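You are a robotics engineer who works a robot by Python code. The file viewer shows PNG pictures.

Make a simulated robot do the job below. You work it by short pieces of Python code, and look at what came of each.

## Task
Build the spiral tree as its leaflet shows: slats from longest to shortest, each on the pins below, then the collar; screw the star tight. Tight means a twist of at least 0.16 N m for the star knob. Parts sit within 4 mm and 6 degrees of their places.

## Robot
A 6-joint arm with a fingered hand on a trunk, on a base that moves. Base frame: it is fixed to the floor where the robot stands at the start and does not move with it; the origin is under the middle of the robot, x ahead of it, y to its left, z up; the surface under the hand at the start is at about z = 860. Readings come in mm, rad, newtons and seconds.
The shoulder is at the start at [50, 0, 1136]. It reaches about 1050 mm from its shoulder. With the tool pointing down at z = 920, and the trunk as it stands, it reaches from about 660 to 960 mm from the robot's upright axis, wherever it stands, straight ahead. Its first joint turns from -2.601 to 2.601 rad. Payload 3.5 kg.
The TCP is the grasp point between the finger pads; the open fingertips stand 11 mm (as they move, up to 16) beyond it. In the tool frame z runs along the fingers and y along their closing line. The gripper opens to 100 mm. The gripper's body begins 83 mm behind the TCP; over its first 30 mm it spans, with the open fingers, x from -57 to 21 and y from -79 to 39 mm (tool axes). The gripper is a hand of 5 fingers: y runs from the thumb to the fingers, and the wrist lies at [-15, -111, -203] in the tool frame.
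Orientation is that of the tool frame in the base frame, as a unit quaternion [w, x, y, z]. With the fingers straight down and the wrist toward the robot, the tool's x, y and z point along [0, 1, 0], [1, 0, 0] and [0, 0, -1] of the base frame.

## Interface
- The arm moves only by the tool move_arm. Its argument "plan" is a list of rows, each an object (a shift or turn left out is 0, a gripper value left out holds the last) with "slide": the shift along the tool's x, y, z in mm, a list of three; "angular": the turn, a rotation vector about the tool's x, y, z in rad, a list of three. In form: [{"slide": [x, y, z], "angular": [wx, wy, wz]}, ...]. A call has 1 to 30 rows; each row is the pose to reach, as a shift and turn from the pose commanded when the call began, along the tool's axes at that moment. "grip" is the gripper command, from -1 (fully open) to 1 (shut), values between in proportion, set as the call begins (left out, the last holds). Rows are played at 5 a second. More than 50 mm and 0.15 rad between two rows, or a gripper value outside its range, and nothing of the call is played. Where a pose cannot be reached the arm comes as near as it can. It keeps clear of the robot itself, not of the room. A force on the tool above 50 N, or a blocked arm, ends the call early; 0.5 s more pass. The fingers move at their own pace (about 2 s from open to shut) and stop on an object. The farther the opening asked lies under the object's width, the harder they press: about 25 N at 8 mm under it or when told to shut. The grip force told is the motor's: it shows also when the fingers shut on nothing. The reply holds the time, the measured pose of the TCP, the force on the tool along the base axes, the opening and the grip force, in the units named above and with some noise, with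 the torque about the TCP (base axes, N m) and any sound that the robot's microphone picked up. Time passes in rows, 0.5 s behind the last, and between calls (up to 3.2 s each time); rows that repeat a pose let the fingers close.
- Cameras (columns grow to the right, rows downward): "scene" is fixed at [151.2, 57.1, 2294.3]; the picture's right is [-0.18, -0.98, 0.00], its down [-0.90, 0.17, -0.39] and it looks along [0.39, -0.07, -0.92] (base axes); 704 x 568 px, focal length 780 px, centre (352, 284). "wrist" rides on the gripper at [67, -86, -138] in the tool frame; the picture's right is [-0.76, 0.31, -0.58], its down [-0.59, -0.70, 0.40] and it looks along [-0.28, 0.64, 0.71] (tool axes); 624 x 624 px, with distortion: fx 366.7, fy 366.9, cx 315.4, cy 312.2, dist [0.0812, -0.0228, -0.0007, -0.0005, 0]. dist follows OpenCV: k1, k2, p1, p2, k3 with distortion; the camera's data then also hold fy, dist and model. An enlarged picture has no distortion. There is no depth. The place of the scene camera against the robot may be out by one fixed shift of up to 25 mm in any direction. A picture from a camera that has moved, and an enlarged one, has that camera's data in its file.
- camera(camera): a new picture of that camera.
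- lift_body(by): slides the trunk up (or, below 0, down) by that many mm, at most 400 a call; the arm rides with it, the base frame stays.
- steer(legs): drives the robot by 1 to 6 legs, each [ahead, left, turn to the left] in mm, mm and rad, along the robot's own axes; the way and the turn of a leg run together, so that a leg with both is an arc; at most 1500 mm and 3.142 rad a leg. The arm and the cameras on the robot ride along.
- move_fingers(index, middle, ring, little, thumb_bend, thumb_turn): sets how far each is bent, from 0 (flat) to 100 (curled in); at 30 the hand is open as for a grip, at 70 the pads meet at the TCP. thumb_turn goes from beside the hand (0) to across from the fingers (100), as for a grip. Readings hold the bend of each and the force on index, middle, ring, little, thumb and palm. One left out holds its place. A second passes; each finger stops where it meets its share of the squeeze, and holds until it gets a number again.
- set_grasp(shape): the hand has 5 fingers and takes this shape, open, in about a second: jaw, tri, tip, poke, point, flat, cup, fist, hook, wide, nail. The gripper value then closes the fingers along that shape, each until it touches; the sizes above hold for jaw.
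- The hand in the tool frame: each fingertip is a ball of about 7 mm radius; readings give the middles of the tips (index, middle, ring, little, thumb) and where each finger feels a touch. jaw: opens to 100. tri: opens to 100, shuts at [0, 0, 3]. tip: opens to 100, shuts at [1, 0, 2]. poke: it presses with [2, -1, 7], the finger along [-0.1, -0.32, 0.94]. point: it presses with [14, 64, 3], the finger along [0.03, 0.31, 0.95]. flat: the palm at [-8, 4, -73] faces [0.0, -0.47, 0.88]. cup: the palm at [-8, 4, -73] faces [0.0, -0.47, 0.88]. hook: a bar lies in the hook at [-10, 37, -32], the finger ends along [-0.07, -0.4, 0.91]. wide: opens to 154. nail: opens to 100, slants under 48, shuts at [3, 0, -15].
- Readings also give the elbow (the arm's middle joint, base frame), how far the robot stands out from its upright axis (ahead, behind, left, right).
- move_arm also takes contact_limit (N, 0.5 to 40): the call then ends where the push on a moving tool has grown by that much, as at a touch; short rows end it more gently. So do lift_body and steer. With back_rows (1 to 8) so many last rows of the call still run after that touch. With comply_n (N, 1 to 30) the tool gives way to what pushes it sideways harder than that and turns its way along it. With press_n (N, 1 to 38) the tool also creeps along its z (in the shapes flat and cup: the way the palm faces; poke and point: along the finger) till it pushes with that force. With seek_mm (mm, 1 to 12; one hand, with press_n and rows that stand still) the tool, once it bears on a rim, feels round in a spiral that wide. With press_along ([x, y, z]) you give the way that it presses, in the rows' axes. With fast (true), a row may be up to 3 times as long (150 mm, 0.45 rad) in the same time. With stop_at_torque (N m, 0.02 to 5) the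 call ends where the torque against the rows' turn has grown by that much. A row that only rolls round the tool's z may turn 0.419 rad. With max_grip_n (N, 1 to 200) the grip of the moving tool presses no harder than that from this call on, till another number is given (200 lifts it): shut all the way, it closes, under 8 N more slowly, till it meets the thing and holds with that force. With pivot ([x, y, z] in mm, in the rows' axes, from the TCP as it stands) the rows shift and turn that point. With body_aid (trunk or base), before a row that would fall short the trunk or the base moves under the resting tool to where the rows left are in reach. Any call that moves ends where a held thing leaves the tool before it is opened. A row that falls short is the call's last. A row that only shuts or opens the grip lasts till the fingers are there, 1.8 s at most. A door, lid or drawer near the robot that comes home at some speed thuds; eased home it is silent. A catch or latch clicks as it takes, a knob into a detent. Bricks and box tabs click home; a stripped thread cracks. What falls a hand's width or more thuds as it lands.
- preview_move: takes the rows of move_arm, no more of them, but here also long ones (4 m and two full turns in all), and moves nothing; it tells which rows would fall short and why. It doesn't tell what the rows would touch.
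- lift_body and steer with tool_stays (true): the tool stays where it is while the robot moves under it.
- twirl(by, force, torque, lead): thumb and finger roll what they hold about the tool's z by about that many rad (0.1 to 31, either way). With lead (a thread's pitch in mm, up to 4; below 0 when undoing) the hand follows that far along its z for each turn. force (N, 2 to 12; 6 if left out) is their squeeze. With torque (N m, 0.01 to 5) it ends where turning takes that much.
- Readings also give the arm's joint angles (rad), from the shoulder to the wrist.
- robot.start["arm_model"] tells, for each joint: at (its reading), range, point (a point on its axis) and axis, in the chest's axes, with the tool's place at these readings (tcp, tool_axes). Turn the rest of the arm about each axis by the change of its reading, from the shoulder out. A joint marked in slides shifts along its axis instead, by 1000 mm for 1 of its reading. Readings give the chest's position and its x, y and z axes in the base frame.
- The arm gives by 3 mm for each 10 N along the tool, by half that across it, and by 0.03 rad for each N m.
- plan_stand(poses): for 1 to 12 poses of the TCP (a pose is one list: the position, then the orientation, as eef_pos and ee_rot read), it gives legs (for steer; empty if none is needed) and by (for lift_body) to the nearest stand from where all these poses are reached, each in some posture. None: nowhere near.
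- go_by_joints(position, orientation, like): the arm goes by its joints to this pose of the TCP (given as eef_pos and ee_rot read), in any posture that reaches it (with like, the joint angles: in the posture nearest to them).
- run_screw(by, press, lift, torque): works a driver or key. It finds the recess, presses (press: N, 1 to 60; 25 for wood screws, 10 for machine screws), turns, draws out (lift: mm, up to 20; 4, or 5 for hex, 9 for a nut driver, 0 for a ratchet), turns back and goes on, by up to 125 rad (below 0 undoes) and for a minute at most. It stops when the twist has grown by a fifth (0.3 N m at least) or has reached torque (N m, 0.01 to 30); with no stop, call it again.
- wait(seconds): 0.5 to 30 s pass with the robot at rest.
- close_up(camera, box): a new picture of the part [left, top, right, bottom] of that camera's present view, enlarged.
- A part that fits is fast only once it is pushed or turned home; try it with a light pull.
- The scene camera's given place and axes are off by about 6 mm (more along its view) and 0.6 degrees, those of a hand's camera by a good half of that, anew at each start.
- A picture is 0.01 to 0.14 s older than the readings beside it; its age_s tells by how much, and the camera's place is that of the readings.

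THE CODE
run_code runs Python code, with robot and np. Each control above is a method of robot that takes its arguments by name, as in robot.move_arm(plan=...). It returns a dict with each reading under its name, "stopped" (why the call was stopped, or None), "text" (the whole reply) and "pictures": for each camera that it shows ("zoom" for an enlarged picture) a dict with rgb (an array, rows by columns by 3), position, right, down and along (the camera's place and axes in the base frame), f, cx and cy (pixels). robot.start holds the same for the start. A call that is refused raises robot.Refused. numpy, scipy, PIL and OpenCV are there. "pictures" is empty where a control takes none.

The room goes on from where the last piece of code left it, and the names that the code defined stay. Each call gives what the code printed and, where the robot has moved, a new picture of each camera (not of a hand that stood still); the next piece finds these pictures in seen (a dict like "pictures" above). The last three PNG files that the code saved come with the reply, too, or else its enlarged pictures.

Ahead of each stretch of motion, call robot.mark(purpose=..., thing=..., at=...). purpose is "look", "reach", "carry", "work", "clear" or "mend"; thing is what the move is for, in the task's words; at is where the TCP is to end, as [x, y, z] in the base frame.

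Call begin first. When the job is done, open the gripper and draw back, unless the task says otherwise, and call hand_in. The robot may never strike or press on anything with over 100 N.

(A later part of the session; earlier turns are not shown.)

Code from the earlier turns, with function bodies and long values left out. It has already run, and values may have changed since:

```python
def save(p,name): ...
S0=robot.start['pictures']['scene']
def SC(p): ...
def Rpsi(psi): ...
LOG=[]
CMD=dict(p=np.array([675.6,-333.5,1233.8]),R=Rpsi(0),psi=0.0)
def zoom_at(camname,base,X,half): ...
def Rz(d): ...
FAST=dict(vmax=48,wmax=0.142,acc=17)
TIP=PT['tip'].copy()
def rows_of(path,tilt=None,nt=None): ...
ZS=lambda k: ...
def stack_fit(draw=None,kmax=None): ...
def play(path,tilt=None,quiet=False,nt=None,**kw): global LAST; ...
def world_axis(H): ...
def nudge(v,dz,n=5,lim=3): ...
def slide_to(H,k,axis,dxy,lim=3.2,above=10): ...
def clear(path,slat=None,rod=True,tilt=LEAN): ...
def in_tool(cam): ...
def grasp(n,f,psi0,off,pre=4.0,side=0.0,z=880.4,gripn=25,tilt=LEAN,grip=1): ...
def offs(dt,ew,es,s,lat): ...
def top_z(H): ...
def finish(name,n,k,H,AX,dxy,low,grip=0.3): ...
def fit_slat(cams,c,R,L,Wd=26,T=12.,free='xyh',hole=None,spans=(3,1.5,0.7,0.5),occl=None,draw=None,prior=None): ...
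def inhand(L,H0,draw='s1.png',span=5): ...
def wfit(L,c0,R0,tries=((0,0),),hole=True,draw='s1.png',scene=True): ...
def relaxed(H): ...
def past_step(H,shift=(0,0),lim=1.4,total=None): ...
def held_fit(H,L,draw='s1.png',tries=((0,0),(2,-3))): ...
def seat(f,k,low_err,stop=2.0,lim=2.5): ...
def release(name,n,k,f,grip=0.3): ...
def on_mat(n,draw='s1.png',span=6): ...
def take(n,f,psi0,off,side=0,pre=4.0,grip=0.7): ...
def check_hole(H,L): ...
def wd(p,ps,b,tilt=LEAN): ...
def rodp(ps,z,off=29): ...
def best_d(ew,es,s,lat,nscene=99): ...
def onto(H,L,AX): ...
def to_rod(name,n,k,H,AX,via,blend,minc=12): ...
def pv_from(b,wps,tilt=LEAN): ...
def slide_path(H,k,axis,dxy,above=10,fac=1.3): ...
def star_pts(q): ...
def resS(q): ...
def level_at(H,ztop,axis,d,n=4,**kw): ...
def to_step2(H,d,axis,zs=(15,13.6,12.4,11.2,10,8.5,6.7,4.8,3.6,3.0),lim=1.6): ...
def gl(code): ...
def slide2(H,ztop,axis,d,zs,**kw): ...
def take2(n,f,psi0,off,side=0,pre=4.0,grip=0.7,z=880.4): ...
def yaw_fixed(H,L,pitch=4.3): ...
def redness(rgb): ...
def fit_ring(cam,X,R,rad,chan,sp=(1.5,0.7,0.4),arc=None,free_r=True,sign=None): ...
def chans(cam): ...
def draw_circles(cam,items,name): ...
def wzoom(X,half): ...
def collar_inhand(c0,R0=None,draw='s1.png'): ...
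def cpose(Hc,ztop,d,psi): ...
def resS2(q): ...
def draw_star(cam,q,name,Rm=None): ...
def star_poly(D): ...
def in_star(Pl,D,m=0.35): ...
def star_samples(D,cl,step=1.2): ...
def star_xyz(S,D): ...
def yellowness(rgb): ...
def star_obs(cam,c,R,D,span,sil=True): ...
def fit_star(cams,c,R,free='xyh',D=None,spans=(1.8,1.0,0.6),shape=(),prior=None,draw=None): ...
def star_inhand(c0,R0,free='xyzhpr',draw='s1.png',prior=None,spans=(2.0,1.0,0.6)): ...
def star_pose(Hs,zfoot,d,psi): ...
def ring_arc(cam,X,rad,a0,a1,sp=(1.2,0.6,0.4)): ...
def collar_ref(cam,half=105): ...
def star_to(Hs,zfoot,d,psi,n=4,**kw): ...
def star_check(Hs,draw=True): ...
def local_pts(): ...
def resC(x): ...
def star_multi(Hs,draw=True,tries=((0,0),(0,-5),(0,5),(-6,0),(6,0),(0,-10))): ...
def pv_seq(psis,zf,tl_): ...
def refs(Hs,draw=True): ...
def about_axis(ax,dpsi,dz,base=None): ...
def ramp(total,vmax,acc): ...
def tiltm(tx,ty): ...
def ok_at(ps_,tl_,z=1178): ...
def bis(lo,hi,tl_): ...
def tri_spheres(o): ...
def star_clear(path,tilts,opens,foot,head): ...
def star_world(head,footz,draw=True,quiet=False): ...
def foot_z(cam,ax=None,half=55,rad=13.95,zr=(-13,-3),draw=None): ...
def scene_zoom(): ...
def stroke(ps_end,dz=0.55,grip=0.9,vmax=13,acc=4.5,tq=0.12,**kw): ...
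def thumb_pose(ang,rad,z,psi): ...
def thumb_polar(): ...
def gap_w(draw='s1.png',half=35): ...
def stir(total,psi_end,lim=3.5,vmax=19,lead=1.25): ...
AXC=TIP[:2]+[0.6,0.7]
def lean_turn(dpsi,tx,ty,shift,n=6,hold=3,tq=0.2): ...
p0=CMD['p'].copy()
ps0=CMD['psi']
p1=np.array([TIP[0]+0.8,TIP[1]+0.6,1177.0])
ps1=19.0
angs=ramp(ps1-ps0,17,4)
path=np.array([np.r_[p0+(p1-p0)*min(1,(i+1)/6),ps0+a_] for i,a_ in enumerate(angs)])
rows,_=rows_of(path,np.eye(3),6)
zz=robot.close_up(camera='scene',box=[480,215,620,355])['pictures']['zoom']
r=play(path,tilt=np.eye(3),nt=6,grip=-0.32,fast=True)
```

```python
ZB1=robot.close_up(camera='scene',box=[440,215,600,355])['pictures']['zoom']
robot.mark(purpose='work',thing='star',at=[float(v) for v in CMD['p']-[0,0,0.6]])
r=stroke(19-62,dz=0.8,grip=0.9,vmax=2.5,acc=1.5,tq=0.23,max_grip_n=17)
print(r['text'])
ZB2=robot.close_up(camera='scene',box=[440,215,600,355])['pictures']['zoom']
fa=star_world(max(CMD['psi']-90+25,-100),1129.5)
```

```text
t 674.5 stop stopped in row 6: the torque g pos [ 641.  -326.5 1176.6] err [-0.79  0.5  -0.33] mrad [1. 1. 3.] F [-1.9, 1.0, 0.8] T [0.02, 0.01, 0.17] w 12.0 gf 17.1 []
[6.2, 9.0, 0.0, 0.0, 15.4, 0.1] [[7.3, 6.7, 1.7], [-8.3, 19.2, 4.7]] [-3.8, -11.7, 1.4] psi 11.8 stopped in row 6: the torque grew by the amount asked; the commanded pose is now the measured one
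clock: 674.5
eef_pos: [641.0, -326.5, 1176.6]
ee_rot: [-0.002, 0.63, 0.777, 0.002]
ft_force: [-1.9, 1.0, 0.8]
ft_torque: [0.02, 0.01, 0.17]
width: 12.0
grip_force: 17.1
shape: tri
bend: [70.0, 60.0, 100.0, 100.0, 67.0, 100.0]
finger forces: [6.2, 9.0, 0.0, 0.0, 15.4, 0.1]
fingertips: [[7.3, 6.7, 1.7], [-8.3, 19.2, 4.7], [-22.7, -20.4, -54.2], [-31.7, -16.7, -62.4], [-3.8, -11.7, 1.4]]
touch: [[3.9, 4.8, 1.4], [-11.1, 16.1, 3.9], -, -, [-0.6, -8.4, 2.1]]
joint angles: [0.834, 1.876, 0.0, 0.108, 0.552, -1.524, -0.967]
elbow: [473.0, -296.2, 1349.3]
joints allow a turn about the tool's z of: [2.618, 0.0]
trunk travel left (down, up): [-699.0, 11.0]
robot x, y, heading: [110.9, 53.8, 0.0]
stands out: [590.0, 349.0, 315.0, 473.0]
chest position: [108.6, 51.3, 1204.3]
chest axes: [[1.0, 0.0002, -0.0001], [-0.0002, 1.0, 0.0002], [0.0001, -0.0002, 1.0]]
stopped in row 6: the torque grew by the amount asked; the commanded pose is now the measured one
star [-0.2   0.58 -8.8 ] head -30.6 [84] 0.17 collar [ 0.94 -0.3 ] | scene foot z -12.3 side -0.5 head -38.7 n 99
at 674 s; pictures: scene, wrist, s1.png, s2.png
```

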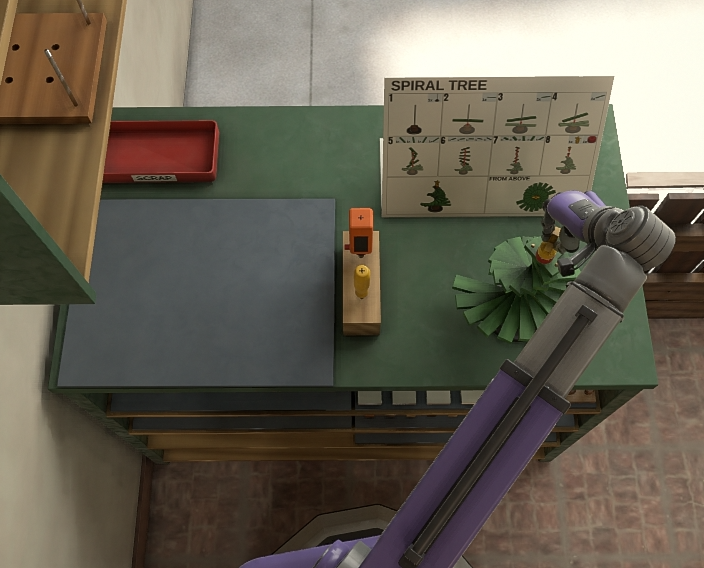

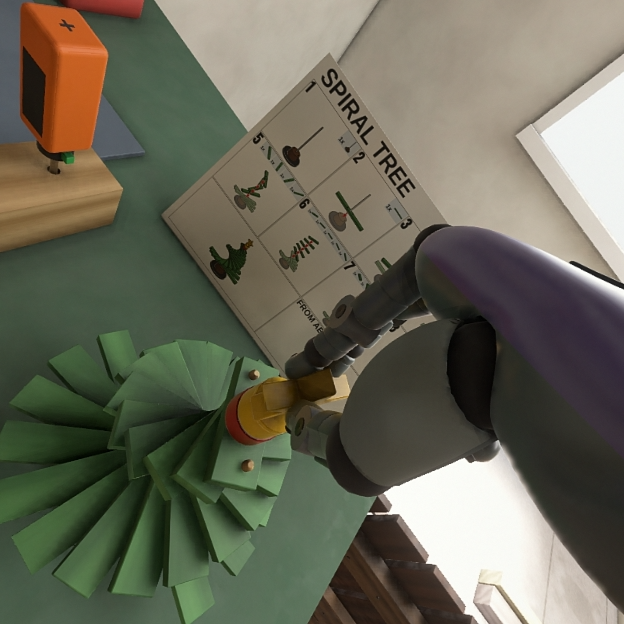

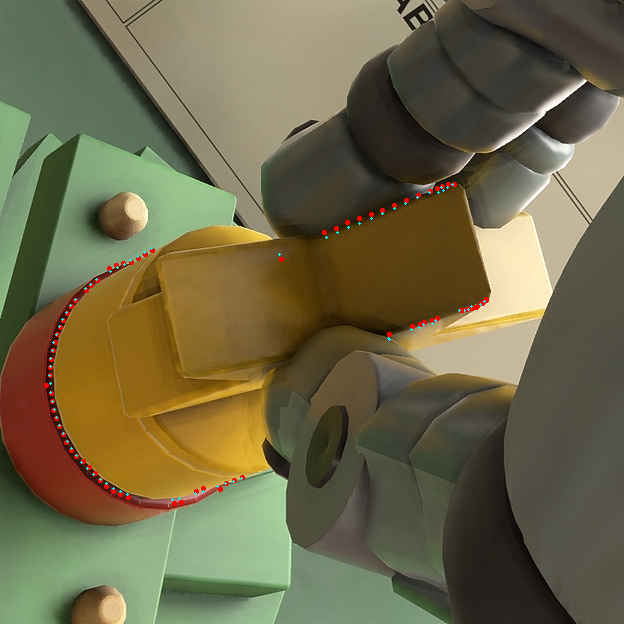

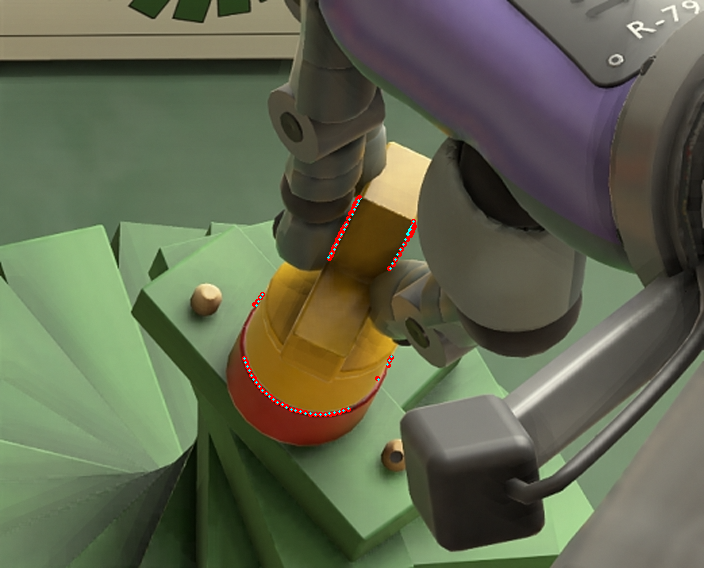

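```python
p0=CMD['p'].copy(); ps0=CMD['psi']
path=np.array([np.r_[p0,ps0-a_] for a_ in [0.3,0.8,1.4,2.0,2.6,3.2,3.7,4.0]])
r=play(path,grip=1.0,max_grip_n=24,stop_at_torque=0.13); print(r['stopped'],r['finger forces'],r['touch'],CMD['psi'])
Ts=[r['ft_torque']]; 
for i in range(4):
    r=robot.wait(seconds=0.5); LAST=r; LOG.append(r); Ts.append(r['ft_torque']); print(r['clock'],r['ft_torque'],r['ft_force'],r['finger forces'],[l for l in r['text'].split('\n') if 'sound' in l or 'heard' in l or 'crack' in l])
print(np.mean(Ts,0))
ZB3=robot.close_up(camera='scene',box=[440,215,600,355])['pictures']['zoom']
fa=star_world(-42,1129.5)
```

```text
t 677.9 stop  pos [ 640.9 -326.5 1176.6] err [-0.89  0.5  -0.33] mrad [ 5. -0. 11.] F [-2.2, 0.3, 1.1] T [0.01, 0.01, 0.31] w 10.9 gf 23.8 []
None [12.8, 12.4, 0.0, 0.0, 25.5, 0.1] [[3.9, 4.0, 1.8], [-10.6, 15.9, 3.4], None, None, [-0.4, -7.3, 1.1]] 7.781771114427668
678.4 [0.01, 0.07, 0.27] [0.1, 0.4, 0.8] [14.2, 12.0, 0.0, 0.1, 26.6, 0.0] []
678.9 [0.0, 0.01, 0.3] [-1.0, 0.4, 0.6] [14.2, 12.1, 0.1, 0.1, 26.7, 0.0] []
679.4 [0.03, 0.02, 0.28] [-0.9, 0.7, 0.7] [14.3, 12.1, 0.0, 0.0, 26.7, 0.0] []
679.9 [0.02, 0.07, 0.33] [-0.1, -0.1, 0.7] [14.1, 12.0, 0.1, 0.0, 26.7, 0.0] []
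[0.01 0.04 0.3 ]
star [  0.52   0.39 -10.23] head -50.0 [81] 0.10 collar [ 1.05 -0.12] | scene foot z -12.4 side -0.5 head -50.1 n 54
at 680 s; pictures: scene, wrist, s1.png, s2.png
```

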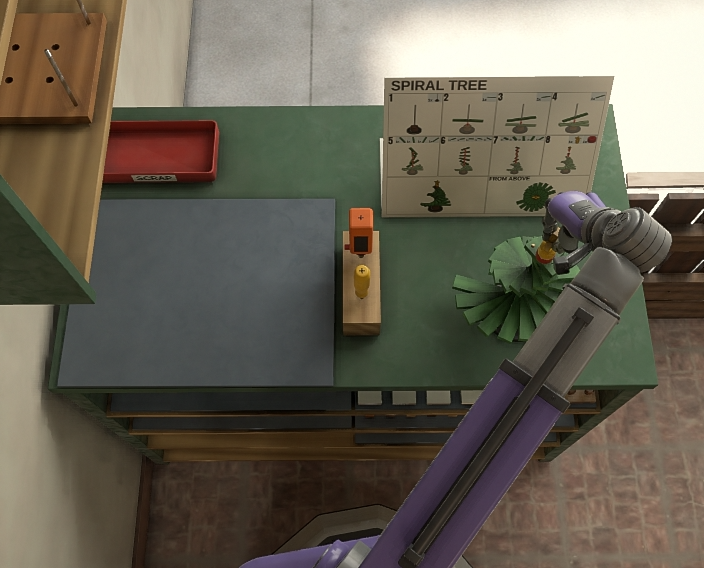

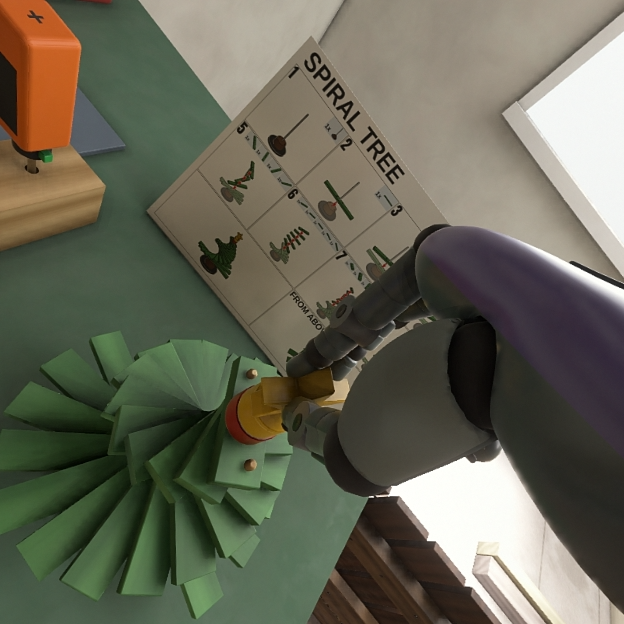

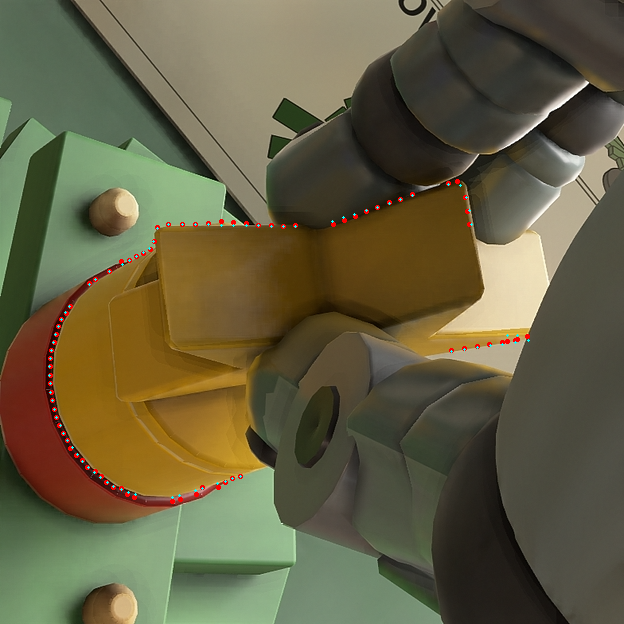

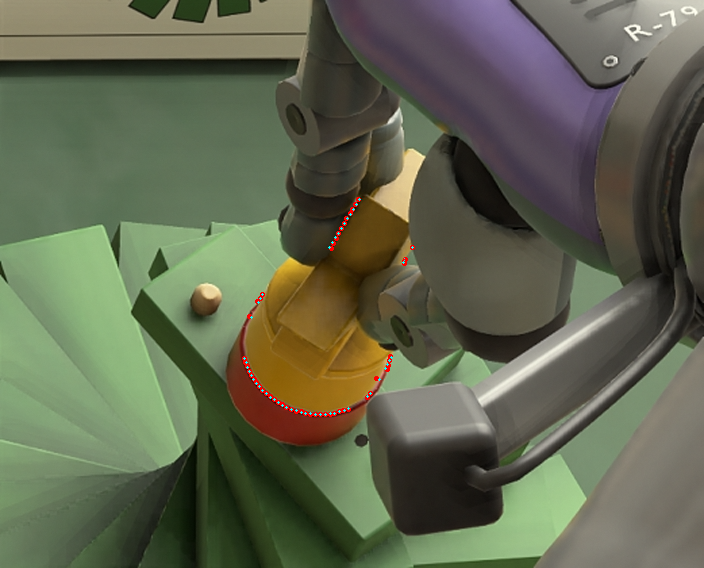

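```python
print(FAST, CMD)
Sc=SC(S0)
def prj(P):
    d=np.array(P,float)-Sc['position']; z=d@Sc['along']; return np.array([Sc['cx']+Sc['f']*(d@Sc['right'])/z,Sc['cy']+Sc['f']*(d@Sc['down'])/z]).round(0)
p0=CMD['p'].copy()
for end in [(545,-415,1262,-10),(520,-400,1262,-20),(540,-380,1262,0),(560,-420,1262,-15)]:
    path=np.array([[p0[0],p0[1],1215,CMD['psi']],[p0[0]-15,p0[1]-10,1250,CMD['psi']],end],float)
    t=robot.preview_move(plan=rows_of(path)[0])['text'].split('\n')[:3]
    R=Rpsi(end[3]); print(end,prj(end[:3]),prj(np.array(end[:3])+R@[-15,-111,-203]),prj(np.array(end[:3])+R@[67,-86,-138]),t[0][:200])
```

```text
{'vmax': 48, 'wmax': 0.142, 'acc': 17} {'p': array([ 641.79, -327.  , 1176.93]), 'R': array([[-0.14,  0.99,  0.  ],
       [ 0.99,  0.14,  0.  ],
       [ 0.  ,  0.  , -1.  ]]), 'psi': 7.781771114427668}
(545, -415, 1262, -10) [644. 263.] [731. 277.] [637. 280.] every row is in reach
(520, -400, 1262, -20) [639. 280.] [709. 300.] [619. 290.] every row is in reach
(540, -380, 1262, 0) [621. 270.] [719. 283.] [625. 296.] every row is in reach
(560, -420, 1262, -15) [644. 253.] [722. 266.] [631. 264.] every row is in reach
at 680 s; pictures: scene, wrist
```

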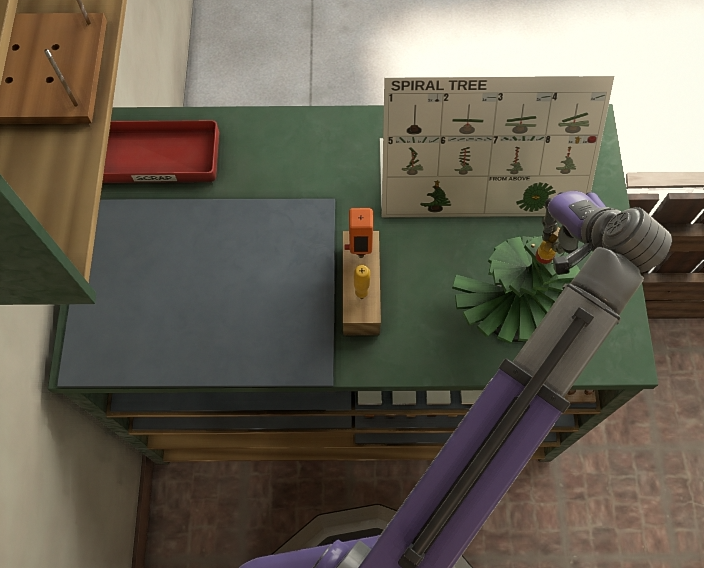

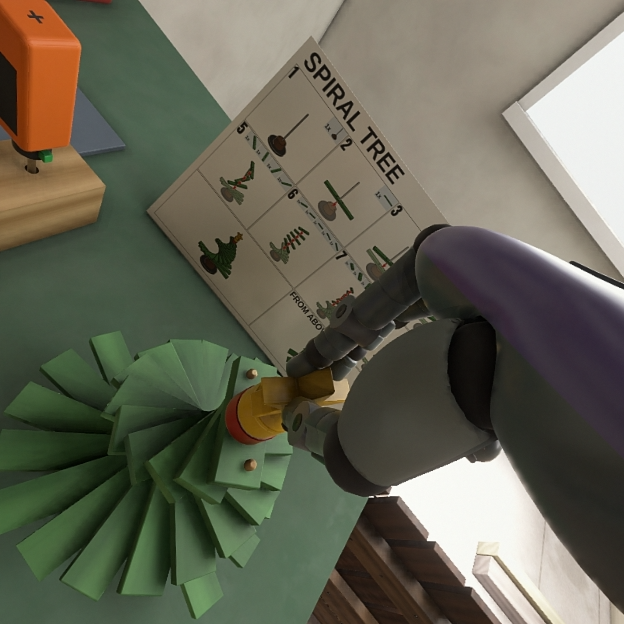

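```python
p0=CMD['p'].copy(); ps0=CMD['psi']; end=np.array([535.,-402.,1258.]); dxy=end[:2]-p0[:2]
dz=[0.2,0.6,2.5,9,22,40,57,69,76,79.5,81,81.07]; s=[0,0,0,0,0,0.01,0.08,0.25,0.5,0.76,0.94,1.0]
path=np.array([np.r_[p0[:2]+dxy*s_,p0[2]+z_,ps0+(-5-ps0)*s_] for z_,s_ in zip(dz,s)])
print(robot.preview_move(plan=rows_of(path)[0])['text'].split('\n')[0])
assert robot.preview_move(plan=rows_of(path)[0])['text'].startswith('every')
robot.mark(purpose='clear',thing='star',at=[float(v) for v in path[-1][:3]])
r=play(path,grip=-1); print(r['finger forces'],r['stopped'])
try: stack_fit('stack.png')
except Exception as e: print('fit',e)
zs=SC(zoom_at('scene',SC(S0),TIP+[0,0,15],40)); save(zs,'s2.png')
fb=fit_star([zs],np.r_[TIP[:2],1128.2],Rz(-50),free='xyh'); print(fb['c']-TIP,fb['eul'],fb['n'],fb['med'])
```

```text
every row is in reach
t 684.7 stop  pos [ 534.7 -402.2 1260. ] err [-0.3 -0.2  2. ] mrad [-2. -1.  1.] F [0.1, -0.7, 0.8] T [0.0, 0.04, 0.0] w 99.8 gf 0.2 []
[0.1, 0.1, 0.1, 0.1, 0.0, 0.0] None
heading errors [-0.4, 0.2, -0.8, -1.6, -0.3, -0.3, -1.0, 0.1, 0.0, 1.6, 0.7, -0.3, -0.0, -1.1, -0.9, -0.3, 1.7] top slat off [0.55 0.51] rod tip [-1.62  1.93]
[  0.43   0.47 -12.28] [-50.91   0.     0.  ] [76] 0.14124016540753176
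at 685 s; pictures: scene, wrist, stack.png, s2.png
```

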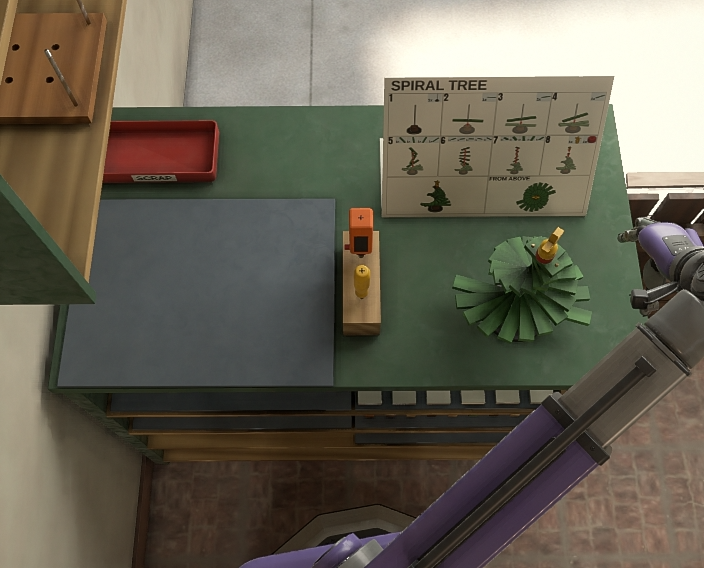

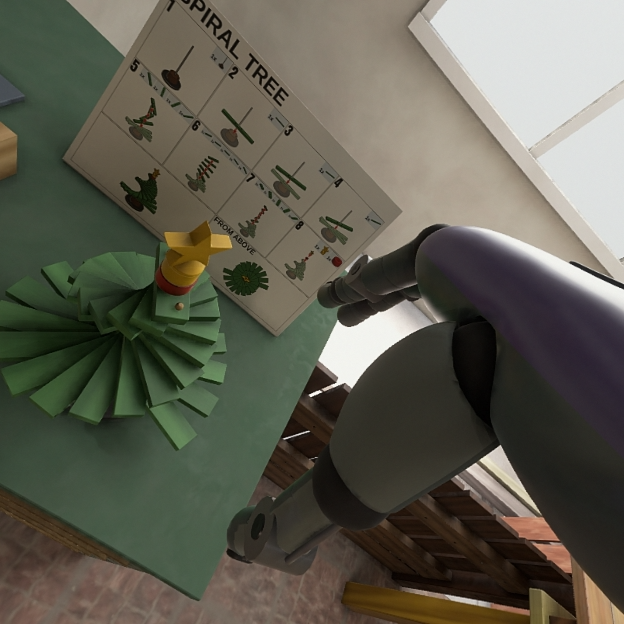

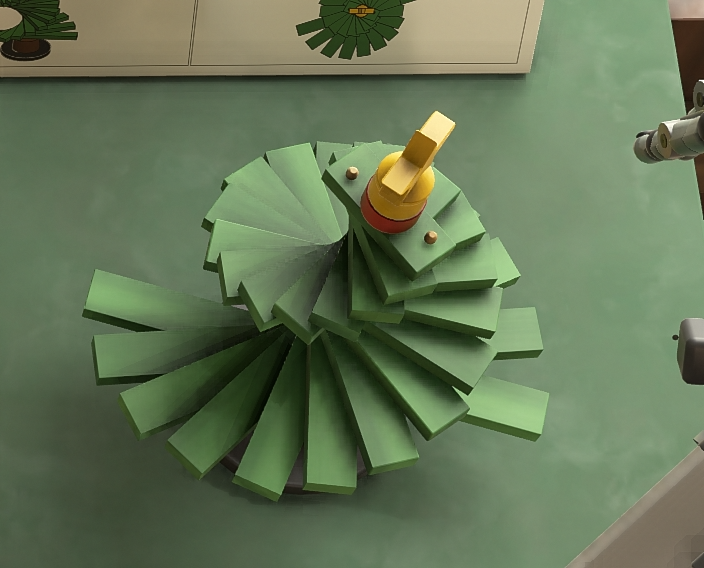

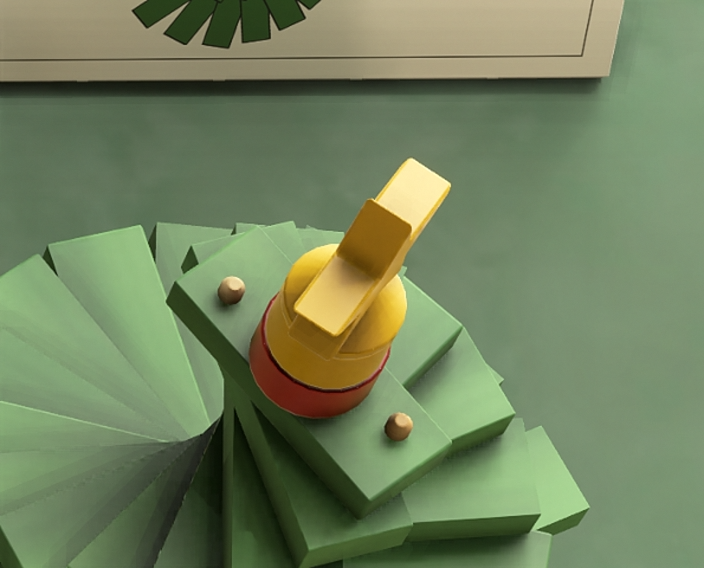

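```python
from PIL import Image
z=robot.close_up(camera='wrist',box=[110,200,270,360])['pictures']['zoom']; Image.fromarray(z['rgb'].astype('uint8')).save('f1.png')
a=robot.start['pictures']['scene']['rgb']; b=robot.camera(camera='scene')['pictures']['scene']['rgb']
Image.fromarray(np.hstack([a,b]).astype('uint8')).save('f2.png')
z=robot.close_up(camera='scene',box=[378,70,618,225])['pictures']['zoom']; Image.fromarray(z['rgb'].astype('uint8')).save('f3.png')
```

```text
at 685 s; pictures: f1.png, f2.png, f3.png
```

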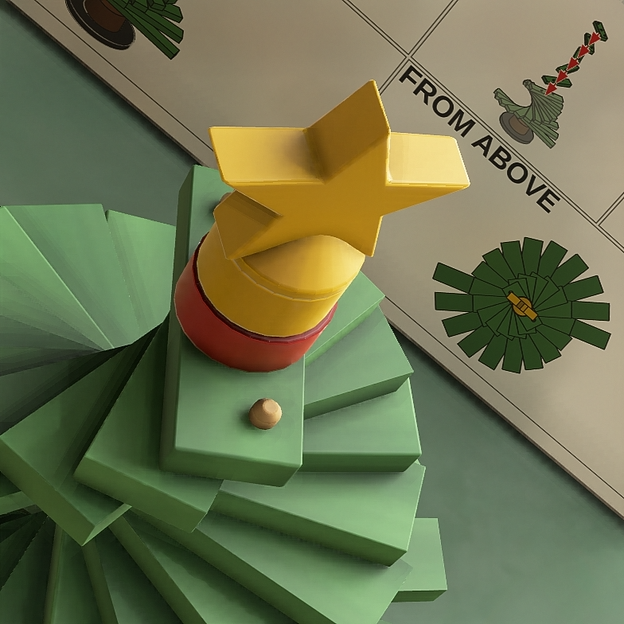

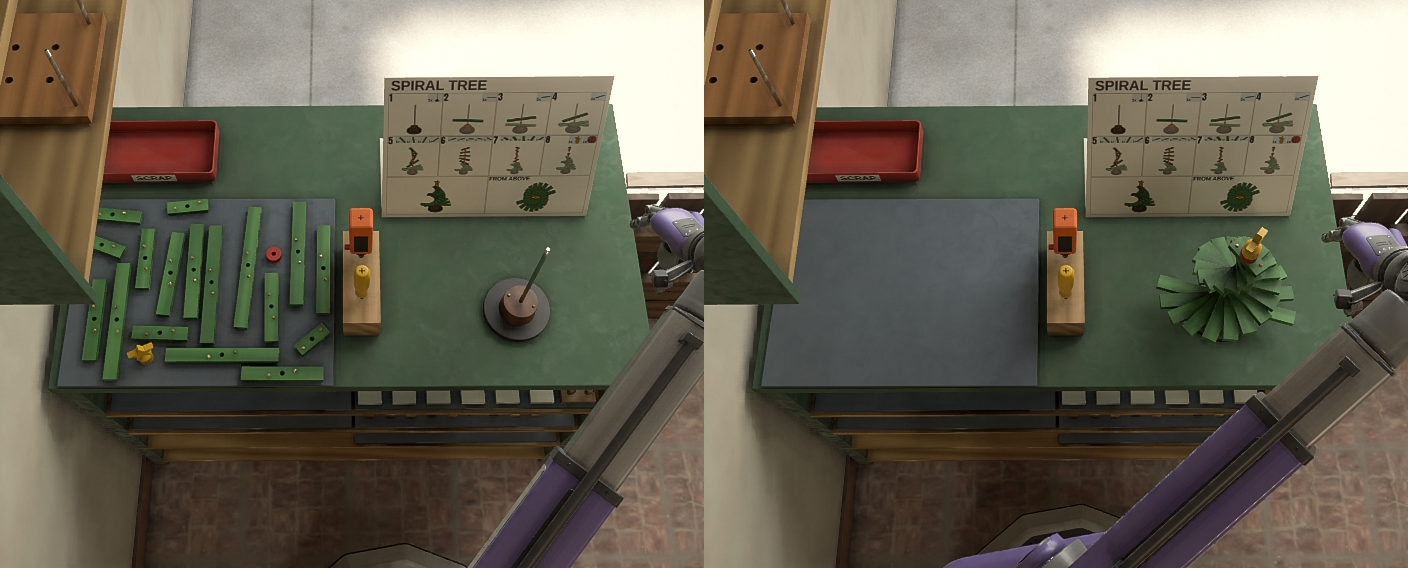

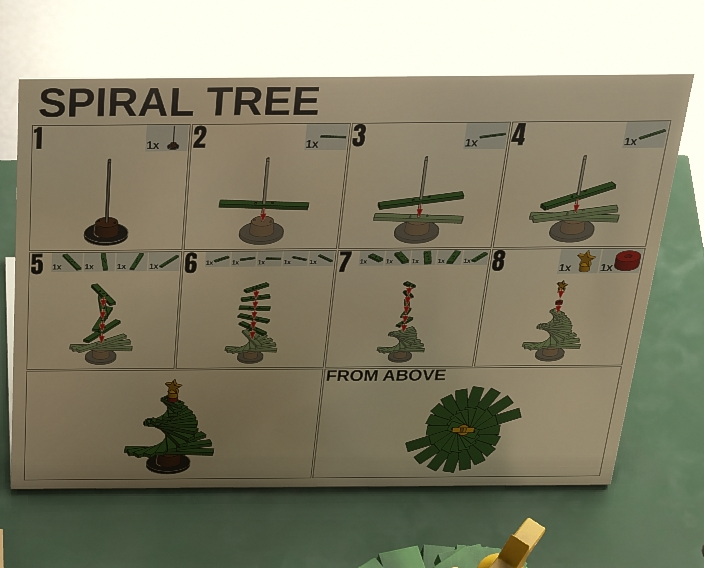

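Request:
hand_in()

```text
Handed in.
```

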